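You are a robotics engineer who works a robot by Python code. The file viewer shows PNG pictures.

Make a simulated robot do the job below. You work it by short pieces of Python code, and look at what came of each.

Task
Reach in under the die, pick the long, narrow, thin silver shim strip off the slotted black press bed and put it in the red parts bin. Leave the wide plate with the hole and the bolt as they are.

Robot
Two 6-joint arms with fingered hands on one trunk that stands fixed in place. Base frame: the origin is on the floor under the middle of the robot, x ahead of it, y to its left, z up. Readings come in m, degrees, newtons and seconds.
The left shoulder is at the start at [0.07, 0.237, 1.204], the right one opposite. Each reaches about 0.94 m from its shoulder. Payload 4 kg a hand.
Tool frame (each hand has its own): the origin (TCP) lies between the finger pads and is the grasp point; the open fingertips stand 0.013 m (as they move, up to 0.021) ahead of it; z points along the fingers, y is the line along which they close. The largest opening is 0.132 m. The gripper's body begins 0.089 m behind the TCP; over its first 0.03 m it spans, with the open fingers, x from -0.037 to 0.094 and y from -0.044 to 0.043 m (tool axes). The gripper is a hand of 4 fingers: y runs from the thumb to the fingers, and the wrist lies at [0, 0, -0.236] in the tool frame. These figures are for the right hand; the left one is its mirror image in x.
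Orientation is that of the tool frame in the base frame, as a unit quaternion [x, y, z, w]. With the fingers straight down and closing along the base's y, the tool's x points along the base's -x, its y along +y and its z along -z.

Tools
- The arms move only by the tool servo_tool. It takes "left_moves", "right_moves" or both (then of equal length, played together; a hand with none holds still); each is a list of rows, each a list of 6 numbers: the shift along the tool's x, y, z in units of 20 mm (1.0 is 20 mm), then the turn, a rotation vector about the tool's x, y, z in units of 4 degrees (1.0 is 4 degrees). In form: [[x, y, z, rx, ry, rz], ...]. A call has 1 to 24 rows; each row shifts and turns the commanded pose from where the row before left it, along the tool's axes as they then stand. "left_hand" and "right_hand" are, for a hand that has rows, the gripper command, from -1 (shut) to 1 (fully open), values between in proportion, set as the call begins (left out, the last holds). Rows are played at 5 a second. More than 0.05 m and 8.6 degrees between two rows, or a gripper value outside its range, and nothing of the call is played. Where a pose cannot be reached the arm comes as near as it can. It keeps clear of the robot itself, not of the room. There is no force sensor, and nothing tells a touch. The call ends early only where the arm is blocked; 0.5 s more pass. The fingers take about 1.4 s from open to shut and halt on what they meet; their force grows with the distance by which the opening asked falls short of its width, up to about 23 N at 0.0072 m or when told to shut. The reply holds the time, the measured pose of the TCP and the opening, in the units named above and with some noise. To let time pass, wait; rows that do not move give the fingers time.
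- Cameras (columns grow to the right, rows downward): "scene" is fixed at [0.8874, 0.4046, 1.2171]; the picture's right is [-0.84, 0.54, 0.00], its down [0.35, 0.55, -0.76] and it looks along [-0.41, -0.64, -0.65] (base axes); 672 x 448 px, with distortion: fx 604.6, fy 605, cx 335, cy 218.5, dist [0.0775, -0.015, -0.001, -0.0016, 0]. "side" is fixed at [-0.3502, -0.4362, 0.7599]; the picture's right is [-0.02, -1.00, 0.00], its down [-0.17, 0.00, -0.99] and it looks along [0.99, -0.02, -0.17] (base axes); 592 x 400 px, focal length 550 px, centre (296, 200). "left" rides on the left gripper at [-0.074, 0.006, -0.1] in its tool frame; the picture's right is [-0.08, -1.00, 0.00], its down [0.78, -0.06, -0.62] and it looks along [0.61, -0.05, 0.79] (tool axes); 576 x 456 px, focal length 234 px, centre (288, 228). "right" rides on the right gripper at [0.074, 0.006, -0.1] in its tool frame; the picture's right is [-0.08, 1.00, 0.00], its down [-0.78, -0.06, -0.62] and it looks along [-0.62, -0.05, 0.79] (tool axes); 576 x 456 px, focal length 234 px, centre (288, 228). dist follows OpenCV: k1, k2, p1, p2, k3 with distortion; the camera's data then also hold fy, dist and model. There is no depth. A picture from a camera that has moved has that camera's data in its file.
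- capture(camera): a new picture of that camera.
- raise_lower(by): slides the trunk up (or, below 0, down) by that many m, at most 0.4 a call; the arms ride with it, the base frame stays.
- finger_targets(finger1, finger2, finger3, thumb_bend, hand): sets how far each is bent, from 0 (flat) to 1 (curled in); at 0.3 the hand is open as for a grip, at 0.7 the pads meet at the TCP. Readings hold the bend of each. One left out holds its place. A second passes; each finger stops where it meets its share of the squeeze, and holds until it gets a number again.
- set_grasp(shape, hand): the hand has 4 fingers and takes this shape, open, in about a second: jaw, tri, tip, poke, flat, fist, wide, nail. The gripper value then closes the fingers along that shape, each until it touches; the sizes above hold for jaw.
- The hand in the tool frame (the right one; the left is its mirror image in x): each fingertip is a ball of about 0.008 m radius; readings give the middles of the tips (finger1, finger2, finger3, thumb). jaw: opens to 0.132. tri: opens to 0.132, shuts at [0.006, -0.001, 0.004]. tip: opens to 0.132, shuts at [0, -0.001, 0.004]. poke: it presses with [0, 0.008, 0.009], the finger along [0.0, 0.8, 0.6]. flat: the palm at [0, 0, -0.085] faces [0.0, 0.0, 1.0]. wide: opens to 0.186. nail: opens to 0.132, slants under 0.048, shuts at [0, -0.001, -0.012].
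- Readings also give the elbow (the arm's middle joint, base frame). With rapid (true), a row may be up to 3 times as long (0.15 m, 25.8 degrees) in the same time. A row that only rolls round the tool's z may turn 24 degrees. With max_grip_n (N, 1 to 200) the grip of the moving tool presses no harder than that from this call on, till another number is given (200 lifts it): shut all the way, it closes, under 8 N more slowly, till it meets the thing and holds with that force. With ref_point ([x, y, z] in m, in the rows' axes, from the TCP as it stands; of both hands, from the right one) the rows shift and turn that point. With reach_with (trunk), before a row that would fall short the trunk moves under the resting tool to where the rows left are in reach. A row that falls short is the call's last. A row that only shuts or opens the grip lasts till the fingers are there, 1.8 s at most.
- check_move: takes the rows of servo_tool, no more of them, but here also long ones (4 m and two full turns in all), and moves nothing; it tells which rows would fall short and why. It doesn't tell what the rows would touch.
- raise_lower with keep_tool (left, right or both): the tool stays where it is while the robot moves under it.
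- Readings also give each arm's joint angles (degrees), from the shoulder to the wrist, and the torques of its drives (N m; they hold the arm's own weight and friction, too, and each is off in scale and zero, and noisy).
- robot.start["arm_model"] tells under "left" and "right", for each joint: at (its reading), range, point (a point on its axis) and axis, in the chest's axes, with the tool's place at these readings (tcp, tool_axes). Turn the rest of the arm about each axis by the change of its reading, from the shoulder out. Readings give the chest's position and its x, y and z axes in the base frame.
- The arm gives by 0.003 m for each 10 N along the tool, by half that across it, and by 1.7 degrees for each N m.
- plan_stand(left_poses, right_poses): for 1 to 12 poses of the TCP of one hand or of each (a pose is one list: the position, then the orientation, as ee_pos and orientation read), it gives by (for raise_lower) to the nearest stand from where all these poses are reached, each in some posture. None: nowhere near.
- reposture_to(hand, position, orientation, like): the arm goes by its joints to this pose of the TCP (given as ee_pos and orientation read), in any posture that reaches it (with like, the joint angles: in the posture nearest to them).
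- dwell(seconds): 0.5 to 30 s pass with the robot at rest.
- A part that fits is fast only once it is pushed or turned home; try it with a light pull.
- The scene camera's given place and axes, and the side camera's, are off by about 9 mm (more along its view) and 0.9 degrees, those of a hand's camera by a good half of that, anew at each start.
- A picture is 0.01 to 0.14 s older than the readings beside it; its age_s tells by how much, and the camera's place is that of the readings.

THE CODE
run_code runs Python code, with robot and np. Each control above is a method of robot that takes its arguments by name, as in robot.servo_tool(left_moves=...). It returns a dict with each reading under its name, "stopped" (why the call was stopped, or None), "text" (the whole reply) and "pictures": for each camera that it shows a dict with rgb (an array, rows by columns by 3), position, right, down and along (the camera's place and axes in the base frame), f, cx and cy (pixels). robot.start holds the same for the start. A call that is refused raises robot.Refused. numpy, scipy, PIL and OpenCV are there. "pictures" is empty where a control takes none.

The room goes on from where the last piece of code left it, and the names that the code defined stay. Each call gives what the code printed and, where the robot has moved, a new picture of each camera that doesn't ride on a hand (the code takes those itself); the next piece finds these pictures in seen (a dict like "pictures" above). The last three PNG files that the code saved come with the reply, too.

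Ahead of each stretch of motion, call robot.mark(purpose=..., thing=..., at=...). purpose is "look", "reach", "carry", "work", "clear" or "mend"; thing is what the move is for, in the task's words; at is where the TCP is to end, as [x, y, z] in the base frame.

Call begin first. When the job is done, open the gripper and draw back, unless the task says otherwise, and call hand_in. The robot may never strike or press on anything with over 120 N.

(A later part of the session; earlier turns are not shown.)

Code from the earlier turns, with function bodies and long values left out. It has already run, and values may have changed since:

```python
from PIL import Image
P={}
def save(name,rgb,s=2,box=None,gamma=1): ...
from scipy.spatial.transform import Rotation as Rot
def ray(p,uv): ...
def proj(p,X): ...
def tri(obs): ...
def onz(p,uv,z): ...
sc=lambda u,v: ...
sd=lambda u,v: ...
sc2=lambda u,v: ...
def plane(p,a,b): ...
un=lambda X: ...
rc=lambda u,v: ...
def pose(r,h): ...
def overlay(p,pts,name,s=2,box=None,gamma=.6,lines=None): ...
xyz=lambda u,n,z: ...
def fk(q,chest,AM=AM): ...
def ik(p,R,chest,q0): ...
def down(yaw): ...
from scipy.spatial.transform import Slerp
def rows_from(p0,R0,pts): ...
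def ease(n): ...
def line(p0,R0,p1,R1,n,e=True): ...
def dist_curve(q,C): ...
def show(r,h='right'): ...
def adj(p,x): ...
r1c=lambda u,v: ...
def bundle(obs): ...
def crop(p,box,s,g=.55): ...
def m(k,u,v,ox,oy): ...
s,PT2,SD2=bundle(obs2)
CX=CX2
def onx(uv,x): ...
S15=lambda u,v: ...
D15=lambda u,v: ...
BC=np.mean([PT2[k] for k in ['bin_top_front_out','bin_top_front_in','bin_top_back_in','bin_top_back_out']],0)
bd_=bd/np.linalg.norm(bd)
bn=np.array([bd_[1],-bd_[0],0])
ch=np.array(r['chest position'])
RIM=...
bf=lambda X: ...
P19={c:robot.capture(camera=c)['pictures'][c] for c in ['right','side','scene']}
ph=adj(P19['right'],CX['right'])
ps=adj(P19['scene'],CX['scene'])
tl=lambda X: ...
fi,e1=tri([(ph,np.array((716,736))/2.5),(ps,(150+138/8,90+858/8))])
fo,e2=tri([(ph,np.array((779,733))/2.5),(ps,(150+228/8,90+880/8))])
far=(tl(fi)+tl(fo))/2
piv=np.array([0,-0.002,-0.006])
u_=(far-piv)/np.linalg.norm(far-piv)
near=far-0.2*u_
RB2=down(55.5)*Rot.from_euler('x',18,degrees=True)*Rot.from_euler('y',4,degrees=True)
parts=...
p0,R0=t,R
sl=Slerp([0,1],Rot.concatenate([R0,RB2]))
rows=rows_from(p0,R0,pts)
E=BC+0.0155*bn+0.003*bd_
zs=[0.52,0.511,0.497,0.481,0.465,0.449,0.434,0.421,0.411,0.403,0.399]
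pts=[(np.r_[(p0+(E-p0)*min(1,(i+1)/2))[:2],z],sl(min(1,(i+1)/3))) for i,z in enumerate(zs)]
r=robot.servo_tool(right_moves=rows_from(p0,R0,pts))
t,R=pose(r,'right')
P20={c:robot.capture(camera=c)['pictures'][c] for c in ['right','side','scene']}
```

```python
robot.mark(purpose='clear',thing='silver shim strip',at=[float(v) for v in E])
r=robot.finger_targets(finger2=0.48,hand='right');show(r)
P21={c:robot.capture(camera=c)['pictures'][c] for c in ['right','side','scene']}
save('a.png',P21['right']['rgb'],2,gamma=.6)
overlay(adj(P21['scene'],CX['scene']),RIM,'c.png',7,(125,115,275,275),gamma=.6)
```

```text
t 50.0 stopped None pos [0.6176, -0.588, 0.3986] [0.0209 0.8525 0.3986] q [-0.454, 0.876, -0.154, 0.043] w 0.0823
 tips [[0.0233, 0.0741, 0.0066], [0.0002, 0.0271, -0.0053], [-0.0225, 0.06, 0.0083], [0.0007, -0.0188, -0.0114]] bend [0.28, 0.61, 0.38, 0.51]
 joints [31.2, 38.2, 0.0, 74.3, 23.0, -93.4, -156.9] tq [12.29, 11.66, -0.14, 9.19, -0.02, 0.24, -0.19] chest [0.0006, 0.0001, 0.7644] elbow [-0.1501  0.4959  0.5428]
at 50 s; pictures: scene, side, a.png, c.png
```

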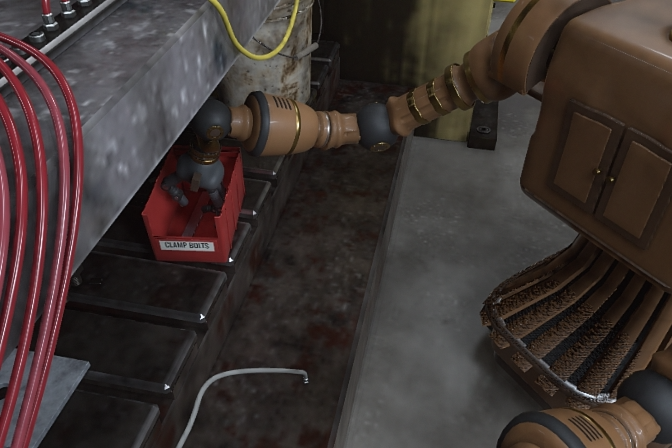

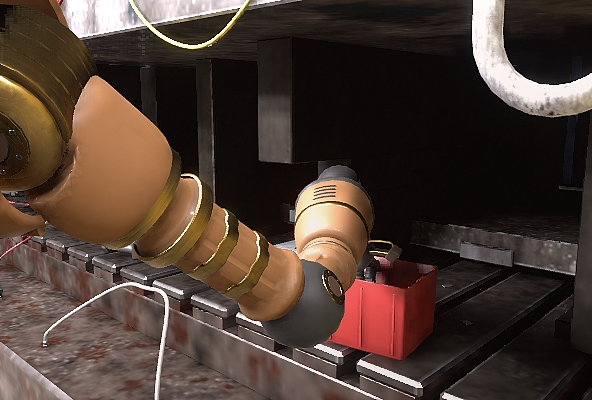

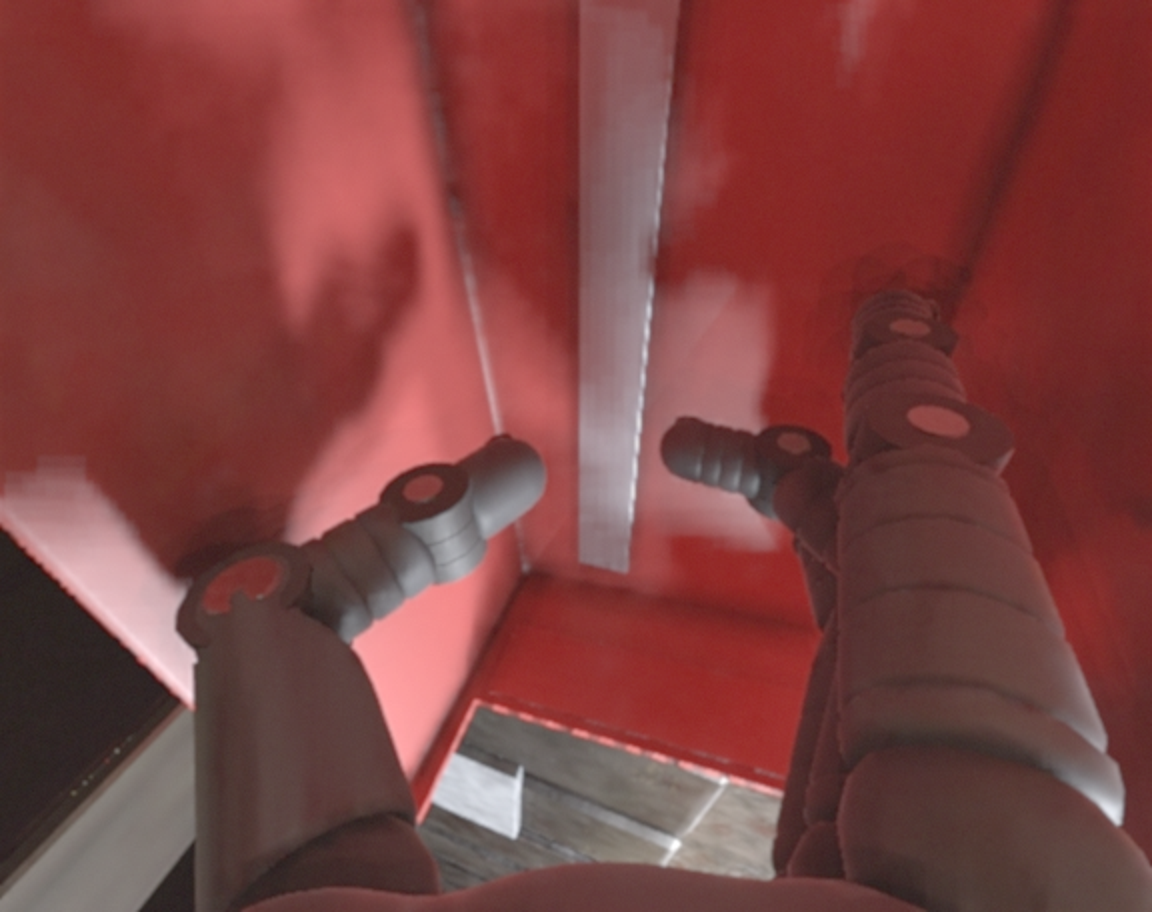

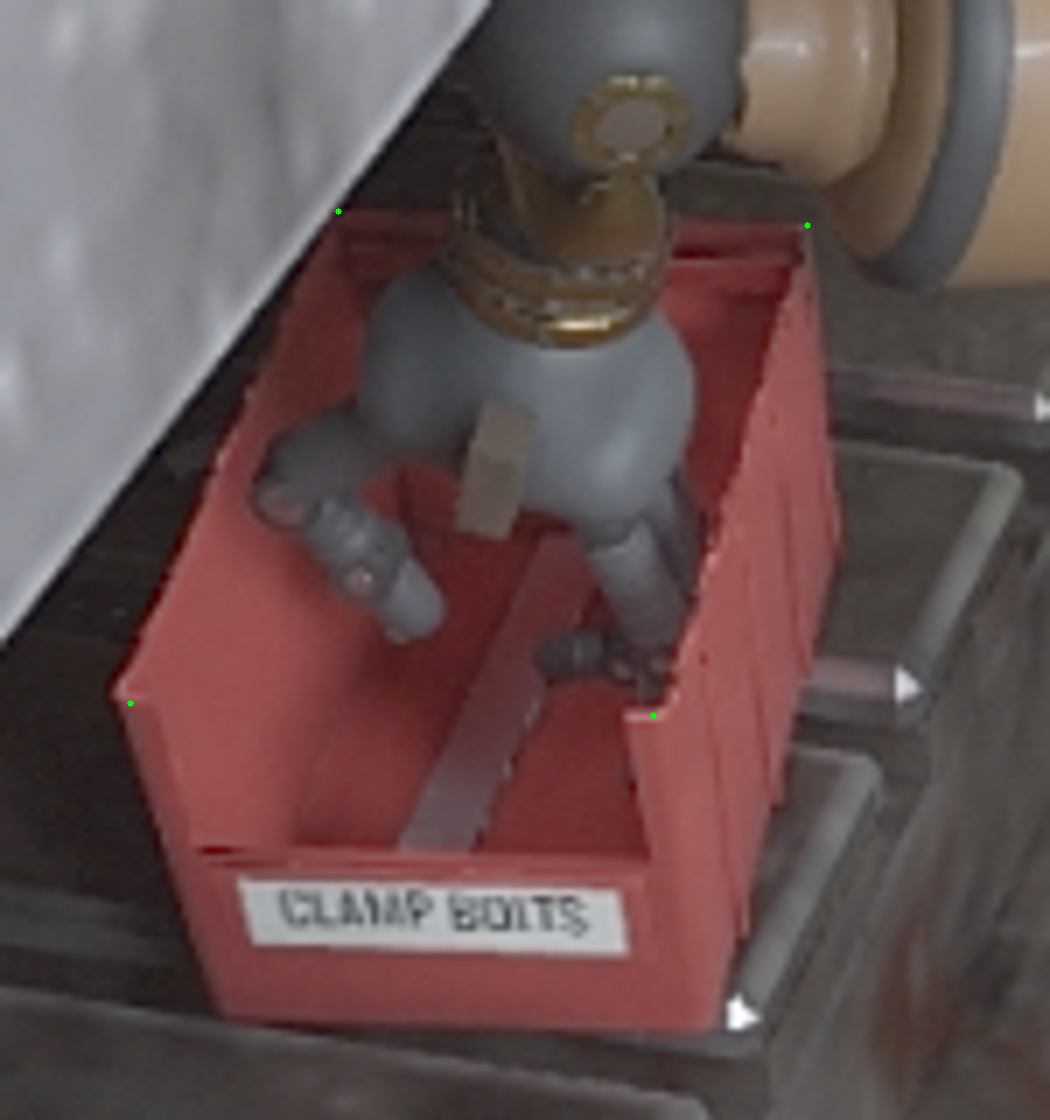

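```python
p0,R0=pose(r,'right')
U=p0-0.002*bn;U[2]=0.54
ptsU=[(np.r_[(p0+(U-p0)*min(1,(i+1)/2))[:2],p0[2]+(U[2]-p0[2])*s_],R0) for i,s_ in enumerate(ease(7))]
Z=xyz(0.05,0.55,0.50);RZ=down(56)*Rot.from_euler('x',42,degrees=True)
ctrl=xyz(0.03,0.72,0.56);sl=Slerp([0,1],Rot.concatenate([R0,RZ]))
ptsZ=[((1-s_)**2*U+2*s_*(1-s_)*ctrl+s_**2*Z,sl(min(1,s_))) for s_ in ease(11)]
q=r['right_joint angles']
for p,Rk in ptsU+ptsZ:
    q,e=ik(p,Rk,ch,q);J,_=fk(q,ch);print(un(p),q.round(0),round(e,4),'elbow',un(J[3]),'wrist',un(J[5]),'f2',bf(p+Rk.apply([0,.074,.012])))
print(robot.check_move(right_moves=rows_from(p0,R0,ptsU+ptsZ))['text'].split('\n')[0])
```

```text
[0.0208 0.8515 0.4126] [  32.   39.    0.   76.   23.  -95. -157.] 0.0 elbow [-0.1535  0.4984  0.5433] wrist [0.0234 0.7769 0.6368] f2 [ 0.0022 -0.0523  0.3784]
[0.0206 0.8505 0.4328] [  33.   40.    0.   77.   24.  -98. -157.] 0.0 elbow [-0.1542  0.5029  0.5493] wrist [0.0232 0.7759 0.657 ] f2 [ 0.0022 -0.0533  0.3986]
[0.0206 0.8505 0.4567] [  35.   40.    0.   78.   24. -101. -157.] 0.0 elbow [-0.1528  0.5089  0.5572] wrist [0.0232 0.7759 0.6809] f2 [ 0.0022 -0.0533  0.4225]
[0.0206 0.8505 0.4819] [  37.   41.    0.   79.   25. -104. -157.] 0.0 elbow [-0.1502  0.5153  0.566 ] wrist [0.0232 0.7759 0.7061] f2 [ 0.0022 -0.0533  0.4476]
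[0.0206 0.8505 0.5058] [  39.   41.    0.   80.   25. -106. -158.] 0.0 elbow [-0.1464  0.5214  0.5749] wrist [0.0232 0.7759 0.73  ] f2 [ 0.0021 -0.0533  0.4715]
[0.0206 0.8505 0.526 ] [  41.   41.    0.   80.   24. -109. -158.] 0.0 elbow [-0.1423  0.5265  0.5828] wrist [0.0232 0.7759 0.7502] f2 [ 0.0021 -0.0533  0.4917]
[0.0206 0.8505 0.54  ] [  43.   41.    0.   80.   24. -110. -159.] 0.0 elbow [-0.139   0.5301  0.5885] wrist [0.0232 0.7759 0.7642] f2 [ 0.0021 -0.0533  0.5057]
[0.0217 0.8355 0.542 ] [  40.   43.    0.   86.   26. -111. -155.] 0.0 elbow [-0.1532  0.5248  0.5816] wrist [0.0224 0.7558 0.7645] f2 [ 0.0058 -0.0671  0.5062]
[0.0233 0.8147 0.5439] [  35.   45.    0.   92.   29. -111. -151.] 0.0 elbow [-0.1726  0.5177  0.5748] wrist [0.0214 0.7282 0.7638] f2 [ 0.0109 -0.0861  0.506 ]
[0.0254 0.789  0.545 ] [  31.   47.    0.  100.   33. -111. -145.] 0.0 elbow [-0.1959  0.5094  0.5701] wrist [0.0204 0.6944 0.7614] f2 [ 0.0173 -0.1094  0.5045]
[0.028  0.7595 0.5445] [  25.   50.    0.  109.   36. -110. -139.] 0.0 elbow [-0.2216  0.5003  0.5687] wrist [0.0195 0.6559 0.7567] f2 [ 0.0249 -0.1363  0.5013]
[0.031 0.727 0.542] [  20.   53.    0.  117.   37. -108. -132.] 0.0 elbow [-0.2466  0.4909  0.5703] wrist [0.0188 0.6142 0.7492] f2 [ 0.0335 -0.1657  0.496 ]
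[0.0343 0.693  0.5375] [  14.   55.    0.  125.   37. -107. -125.] 0.0 elbow [-0.2671  0.4811  0.5714] wrist [0.0183 0.5709 0.7391] f2 [ 0.0427 -0.1964  0.4887]
[0.0379 0.6586 0.531 ] [   9.   54.    0.  132.   34. -107. -121.] 0.0 elbow [-0.2779  0.469   0.5641] wrist [0.0182 0.5277 0.7268] f2 [ 0.0522 -0.2274  0.4797]
[0.0414 0.6254 0.5232] [   5.   50.    0.  139.   27. -110. -120.] 0.0 elbow [-0.2753  0.4495  0.5399] wrist [0.0184 0.4865 0.713 ] f2 [ 0.0615 -0.2572  0.4695]
[0.0448 0.595  0.5147] [   2.   42.    0.  144.   17. -113. -124.] 0.0 elbow [-0.2588  0.4161  0.5003] wrist [0.0189 0.4493 0.6989] f2 [ 0.0701 -0.2844  0.459 ]
[0.0478 0.5693 0.5066] [   2.   29.    0.  144.    4. -115. -136.] 0.0173 elbow [-0.2115  0.3687  0.4522] wrist [0.032  0.4353 0.6845] f2 [ 0.0775 -0.3074  0.4493]
[0.05 0.55 0.5 ] [   2.   13.    0.  144.  -14. -115. -151.] 0.0282 elbow [-0.1433  0.3024  0.4161] wrist [0.0511 0.4168 0.6745] f2 [ 0.0832 -0.3246  0.4416]
right hand would fall short: row 17, 18 (row 17: joint 3 at its end (1 is at the shoulder); short by 0.026 m and 2.0 degrees; the last pose is in reach with the trunk moved by 0.1 m; with reach_with the robot looks for a place from which the rows are in reach)
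at 50 s; pictures: scene, side
```

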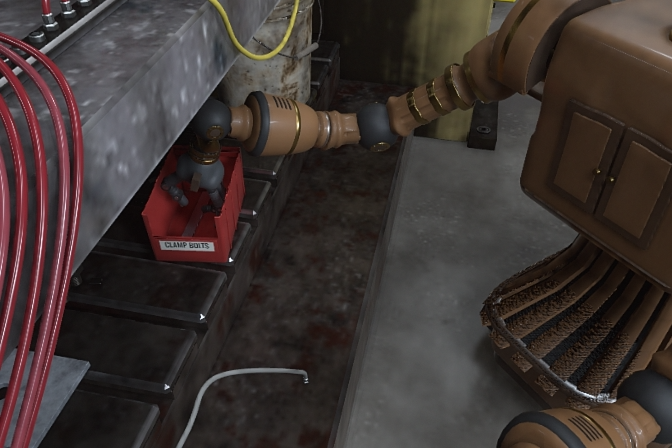

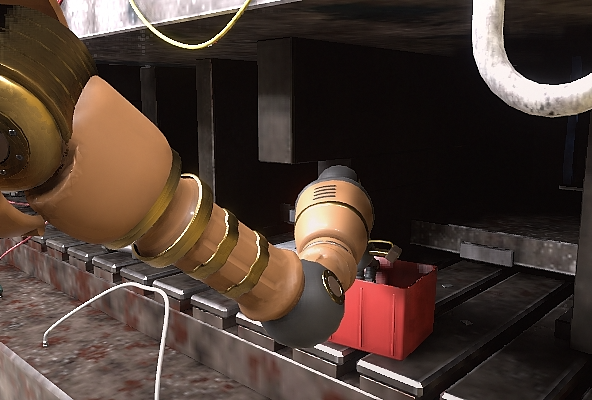

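```python
Z=xyz(0.15,0.57,0.51);RZ=down(60)*Rot.from_euler('x',40,degrees=True)
ctrl=xyz(0.05,0.71,0.555);sl=Slerp([0,1],Rot.concatenate([R0,RZ]))
ptsZ=[((1-s_)**2*U+2*s_*(1-s_)*ctrl+s_**2*Z,sl(min(1,s_))) for s_ in ease(11)]
q=r['right_joint angles']
for p,Rk in ptsU[-1:]+ptsZ:
    q,e=ik(p,Rk,ch,q);print(un(p),q.round(0),round(e,4),'f2',bf(p+Rk.apply([0,.074,.012])))
txt=robot.check_move(right_moves=rows_from(p0,R0,ptsU+ptsZ))['text'].split('\n')[0];print(txt)
if txt.startswith('every row is in reach'):
    robot.mark(purpose='clear',thing='red parts bin',at=[float(v) for v in Z])
    r=robot.servo_tool(right_moves=rows_from(p0,R0,ptsU));show(r)
    P22={'right':robot.capture(camera='right')['pictures']['right']}
    if r['stopped'] is None and r['right_ee_pos'][2]>0.53:
        r=robot.servo_tool(right_moves=rows_from(U,R0,ptsZ),right_hand=1);show(r)
    P23={c:robot.capture(camera=c)['pictures'][c] for c in ['right','side','scene']}
    save('a.png',P22['right']['rgb'],2,gamma=.6)
    overlay(adj(P23['scene'],CX['scene']),RIM+[PT2['plate_corner']],'b.png',4,(40,115,300,400),gamma=.6)
    Image.fromarray(np.vstack([crop(P['side'],(80,220,460,380),3,.7),crop(P23['side'],(80,220,460,380),3,.7)])).save('c.png')
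```

```text
[0.0206 0.8505 0.54  ] [  43.   41.    0.   80.   24. -110. -159.] 0.0 f2 [ 0.0021 -0.0533  0.5057]
[0.0242 0.8345 0.5415] [  40.   42.    0.   86.   26. -111. -156.] 0.0 f2 [ 0.0082 -0.0677  0.5058]
[0.0298 0.8127 0.5429] [  36.   43.    0.   92.   29. -112. -151.] 0.0 f2 [ 0.0171 -0.0871  0.5053]
[0.0376 0.7866 0.5437] [  32.   44.    0.  100.   31. -112. -147.] 0.0 f2 [ 0.0289 -0.1101  0.5038]
[0.0479 0.7572 0.5433] [  28.   45.    0.  107.   31. -112. -142.] 0.0 f2 [ 0.0436 -0.1356  0.5009]
[0.0605 0.726  0.5415] [  25.   43.    0.  114.   30. -113. -139.] 0.0 f2 [ 0.0611 -0.1622  0.4965]
[0.0752 0.6942 0.5381] [  22.   39.    0.  121.   25. -115. -138.] 0.0003 f2 [ 0.0806 -0.189   0.4905]
[0.0914 0.663  0.5333] [  19.   35.    0.  127.   19. -115. -138.] 0.005 f2 [ 0.1016 -0.2149  0.4832]
[0.1081 0.6338 0.5274] [  16.   26.    0.  132.    9. -115. -143.] 0.0087 f2 [ 0.1229 -0.2388  0.4751]
[0.1244 0.6077 0.521 ] [  14.   12.    0.  134.   -8. -115. -154.] 0.0061 f2 [ 0.1433 -0.2598  0.4669]
[0.1388 0.586  0.5149] [  13.    2.    0.  136.  -18. -113. -162.] 0.0 f2 [ 0.1611 -0.277   0.4593]
[0.15 0.57 0.51] [  11.   -7.    0.  137.  -26. -108. -168.] 0.0 f2 [ 0.1748 -0.2896  0.4532]
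right hand would fall short: row 14, 15 (row 14: joint 5 at its end (1 is at the shoulder); short by 0.013 m and 1.0 degrees; another posture of the arm reaches the last pose; with reach_with the robot looks for a place from which the rows are in reach)
at 50 s; pictures: scene, side
```

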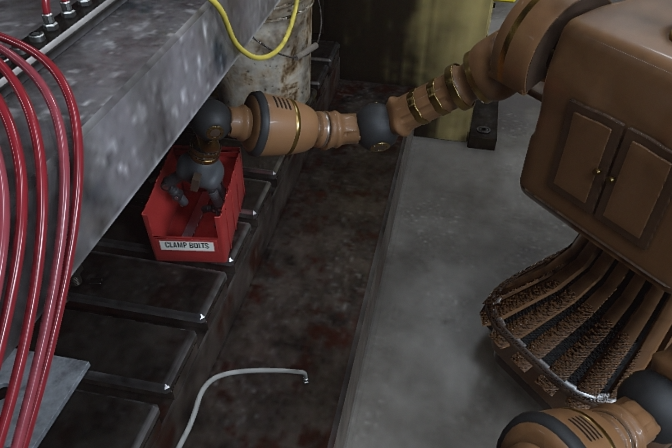

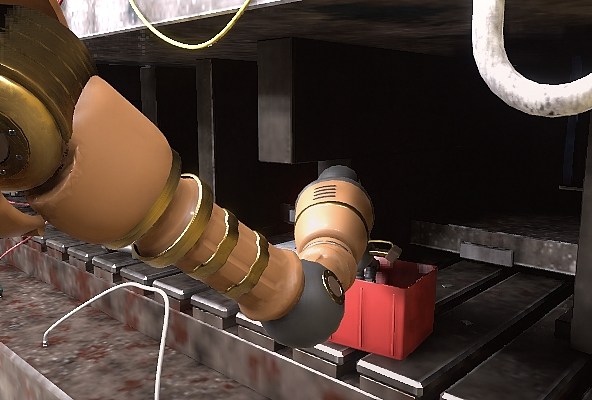

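```python
Z=xyz(0.12,0.60,0.505);RZ=down(60)*Rot.from_euler('x',43,degrees=True)
ctrl=xyz(0.05,0.72,0.555);sl=Slerp([0,1],Rot.concatenate([R0,RZ]))
ptsZ=[((1-s_)**2*U+2*s_*(1-s_)*ctrl+s_**2*Z,sl(min(1,s_))) for s_ in ease(10)]
q=r['right_joint angles']
for p,Rk in ptsU[-1:]+ptsZ:
    q,e=ik(p,Rk,ch,q);print(un(p),q.round(0),round(e,4),'f2',bf(p+Rk.apply([0,.074,.012])))
txt=robot.check_move(right_moves=rows_from(p0,R0,ptsU+ptsZ))['text'].split('\n')[0];print(txt)
if txt.startswith('every row is in reach'):
    robot.mark(purpose='clear',thing='red parts bin',at=[float(v) for v in Z])
    r=robot.servo_tool(right_moves=rows_from(p0,R0,ptsU));show(r)
    P22={'right':robot.capture(camera='right')['pictures']['right']}
    if r['stopped'] is None and r['right_ee_pos'][2]>0.53:
        r=robot.servo_tool(right_moves=rows_from(U,R0,ptsZ),right_hand=1);show(r)
    P23={c:robot.capture(camera=c)['pictures'][c] for c in ['right','side','scene']}
    save('a.png',P22['right']['rgb'],2,gamma=.6)
    overlay(adj(P23['scene'],CX['scene']),RIM+[PT2['plate_corner']],'b.png',4,(40,115,300,400),gamma=.6)
    Image.fromarray(np.vstack([crop(P['side'],(80,220,460,380),3,.7),crop(P23['side'],(80,220,460,380),3,.7)])).save('c.png')
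```

```text
[0.0206 0.8505 0.54  ] [  43.   41.    0.   80.   24. -110. -159.] 0.0 f2 [ 0.0021 -0.0533  0.5057]
[0.0245 0.8339 0.5417] [  39.   42.    0.   86.   26. -111. -155.] 0.0 f2 [ 0.0086 -0.068   0.5056]
[0.0305 0.8111 0.5431] [  35.   44.    0.   93.   29. -111. -151.] 0.0 f2 [ 0.0179 -0.088   0.5045]
[0.0385 0.7839 0.5434] [  30.   45.    0.  102.   31. -111. -146.] 0.0 f2 [ 0.0301 -0.1116  0.5019]
[0.0484 0.7539 0.5421] [  26.   46.    0.  110.   31. -110. -141.] 0.0 f2 [ 0.0446 -0.1372  0.4974]
[0.0601 0.7226 0.5388] [  22.   45.    0.  117.   29. -110. -137.] 0.0 f2 [ 0.0611 -0.1634  0.4909]
[0.0731 0.6917 0.5334] [  18.   41.    0.  124.   24. -111. -136.] 0.0 f2 [ 0.0789 -0.189   0.4825]
[0.0866 0.6626 0.5265] [  15.   35.    0.  129.   16. -112. -138.] 0.0 f2 [ 0.097  -0.2126  0.4728]
[0.0997 0.6367 0.5187] [  13.   26.    0.  133.    6. -112. -143.] 0.0 f2 [ 0.1141 -0.2333  0.4626]
[0.1112 0.6154 0.5111] [  10.   17.    0.  136.   -4. -110. -150.] 0.0 f2 [ 0.1291 -0.2501  0.4532]
[0.12  0.6   0.505] [   8.   10.    0.  138.  -12. -107. -155.] 0.0 f2 [ 0.1404 -0.2621  0.4458]
every row is in reach
t 52.6 stopped None pos [0.6149, -0.5881, 0.5404] [0.019  0.8506 0.5404] q [-0.454, 0.876, -0.154, 0.043] w 0.0695
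 tips [[0.0227, 0.0601, 0.0095], [-0.0003, 0.0439, 0.0054], [-0.0232, 0.0433, 0.0059], [-0.0004, -0.0182, -0.011]] bend [0.38, 0.48, 0.49, 0.51]
 joints [42.8, 41.5, 0.0, 80.1, 24.3, -110.0, -158.4] tq [13.36, 9.78, -0.7, 8.09, 0.03, 0.27, -0.17] chest [0.001, 0.0002, 0.7644] elbow [-0.1426  0.531   0.5905]
t 55.1 stopped None pos [0.5079, -0.3418, 0.506] [0.1175 0.6008 0.506 ] q [-0.463, 0.807, -0.317, 0.185] w 0.1315
 tips [[0.023, 0.1026, -0.0115], [-0.0004, 0.0747, 0.0049], [-0.0238, 0.1016, -0.0123], [-0.001, -0.0745, 0.0044]] bend [0.0, 0.3, 0.02, 0.3]
 joints [7.6, 10.7, 0.0, 137.6, -11.2, -107.3, -154.6] tq [7.64, 3.59, -0.21, 7.79, -0.06, 0.71, -0.12] chest [-0.0011, 0.0007, 0.7652] elbow [-0.1091  0.3195  0.4203]
at 55 s; pictures: scene, side, a.png, b.png, c.png
```

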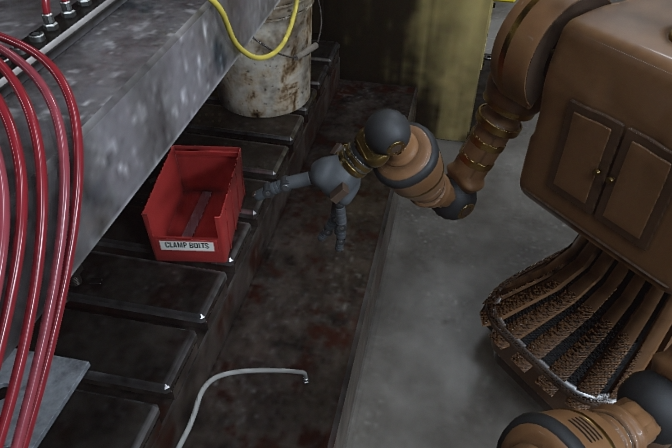

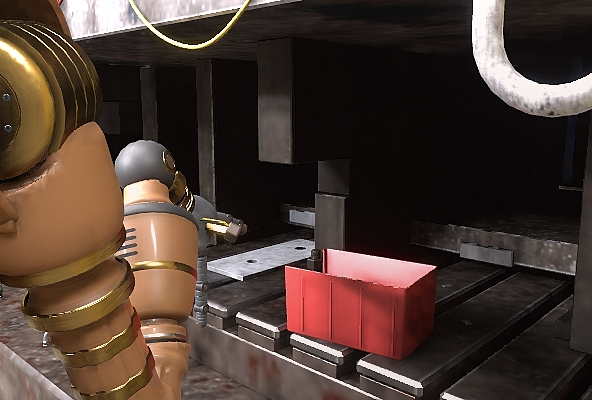

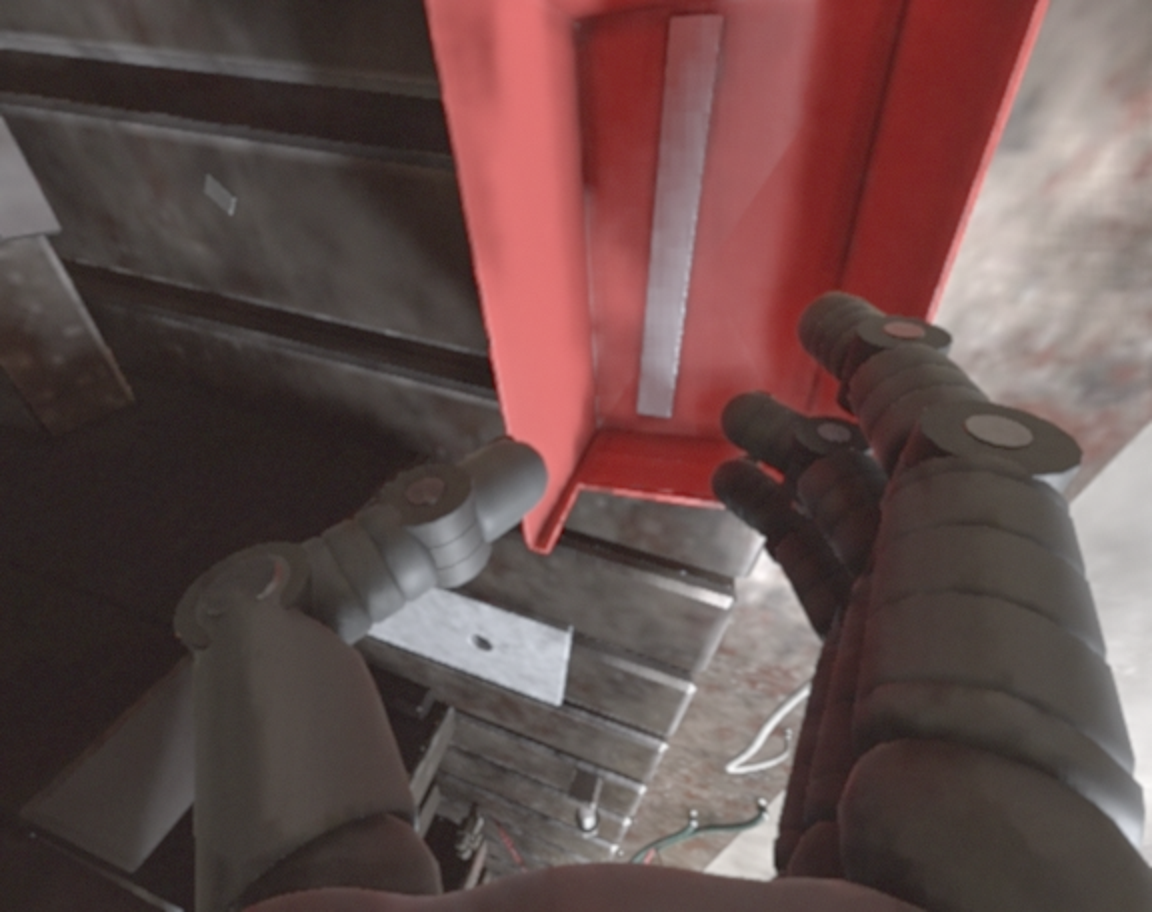

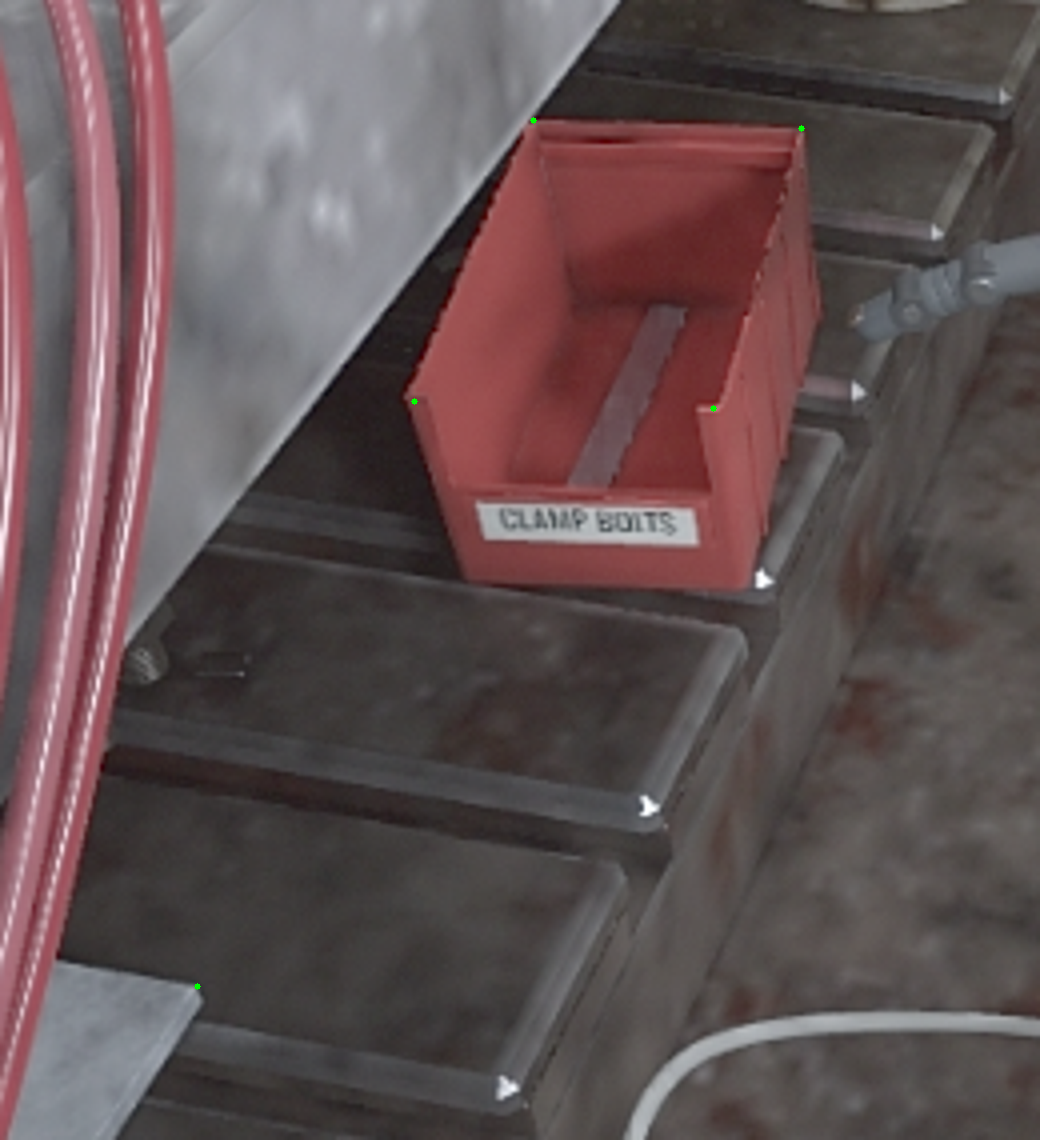

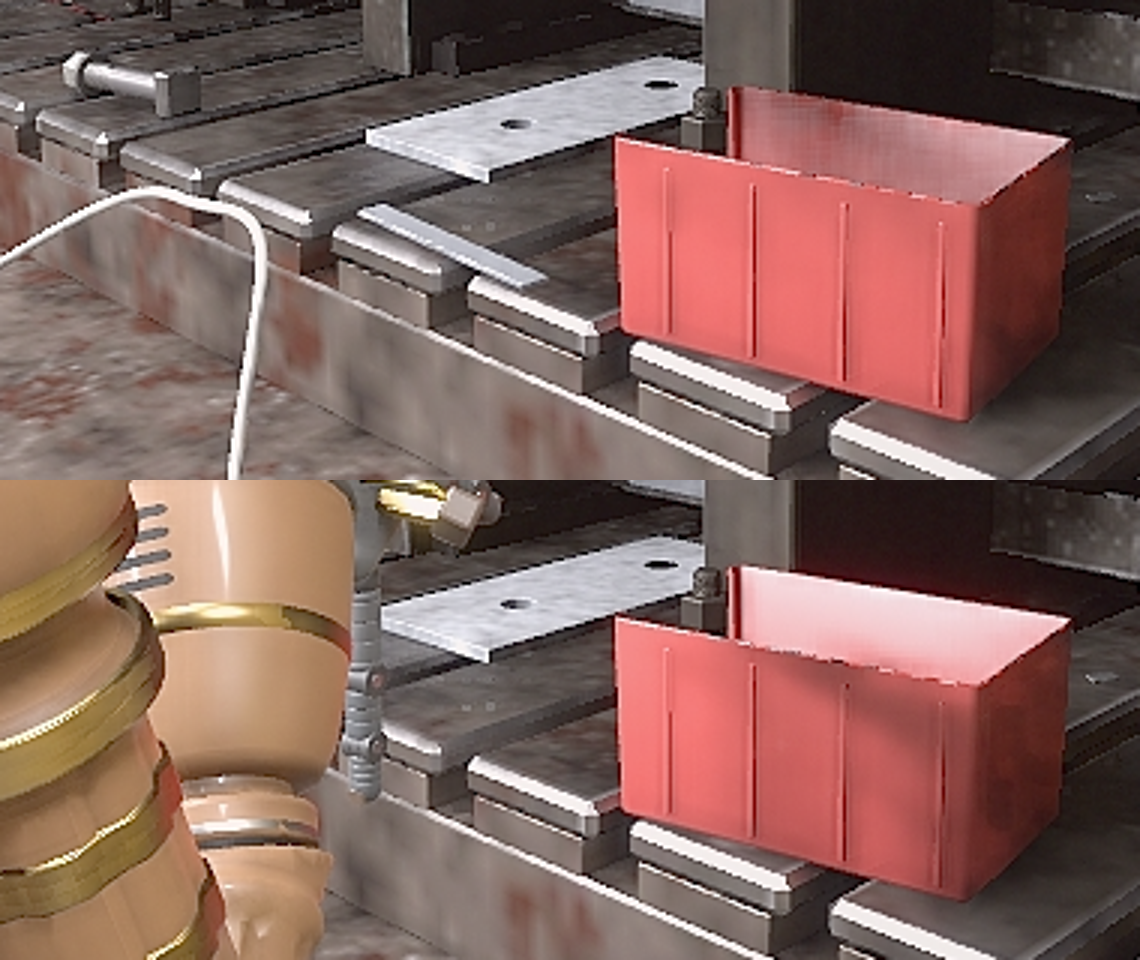

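Request:
hand_in()

```text
Handed in.
```

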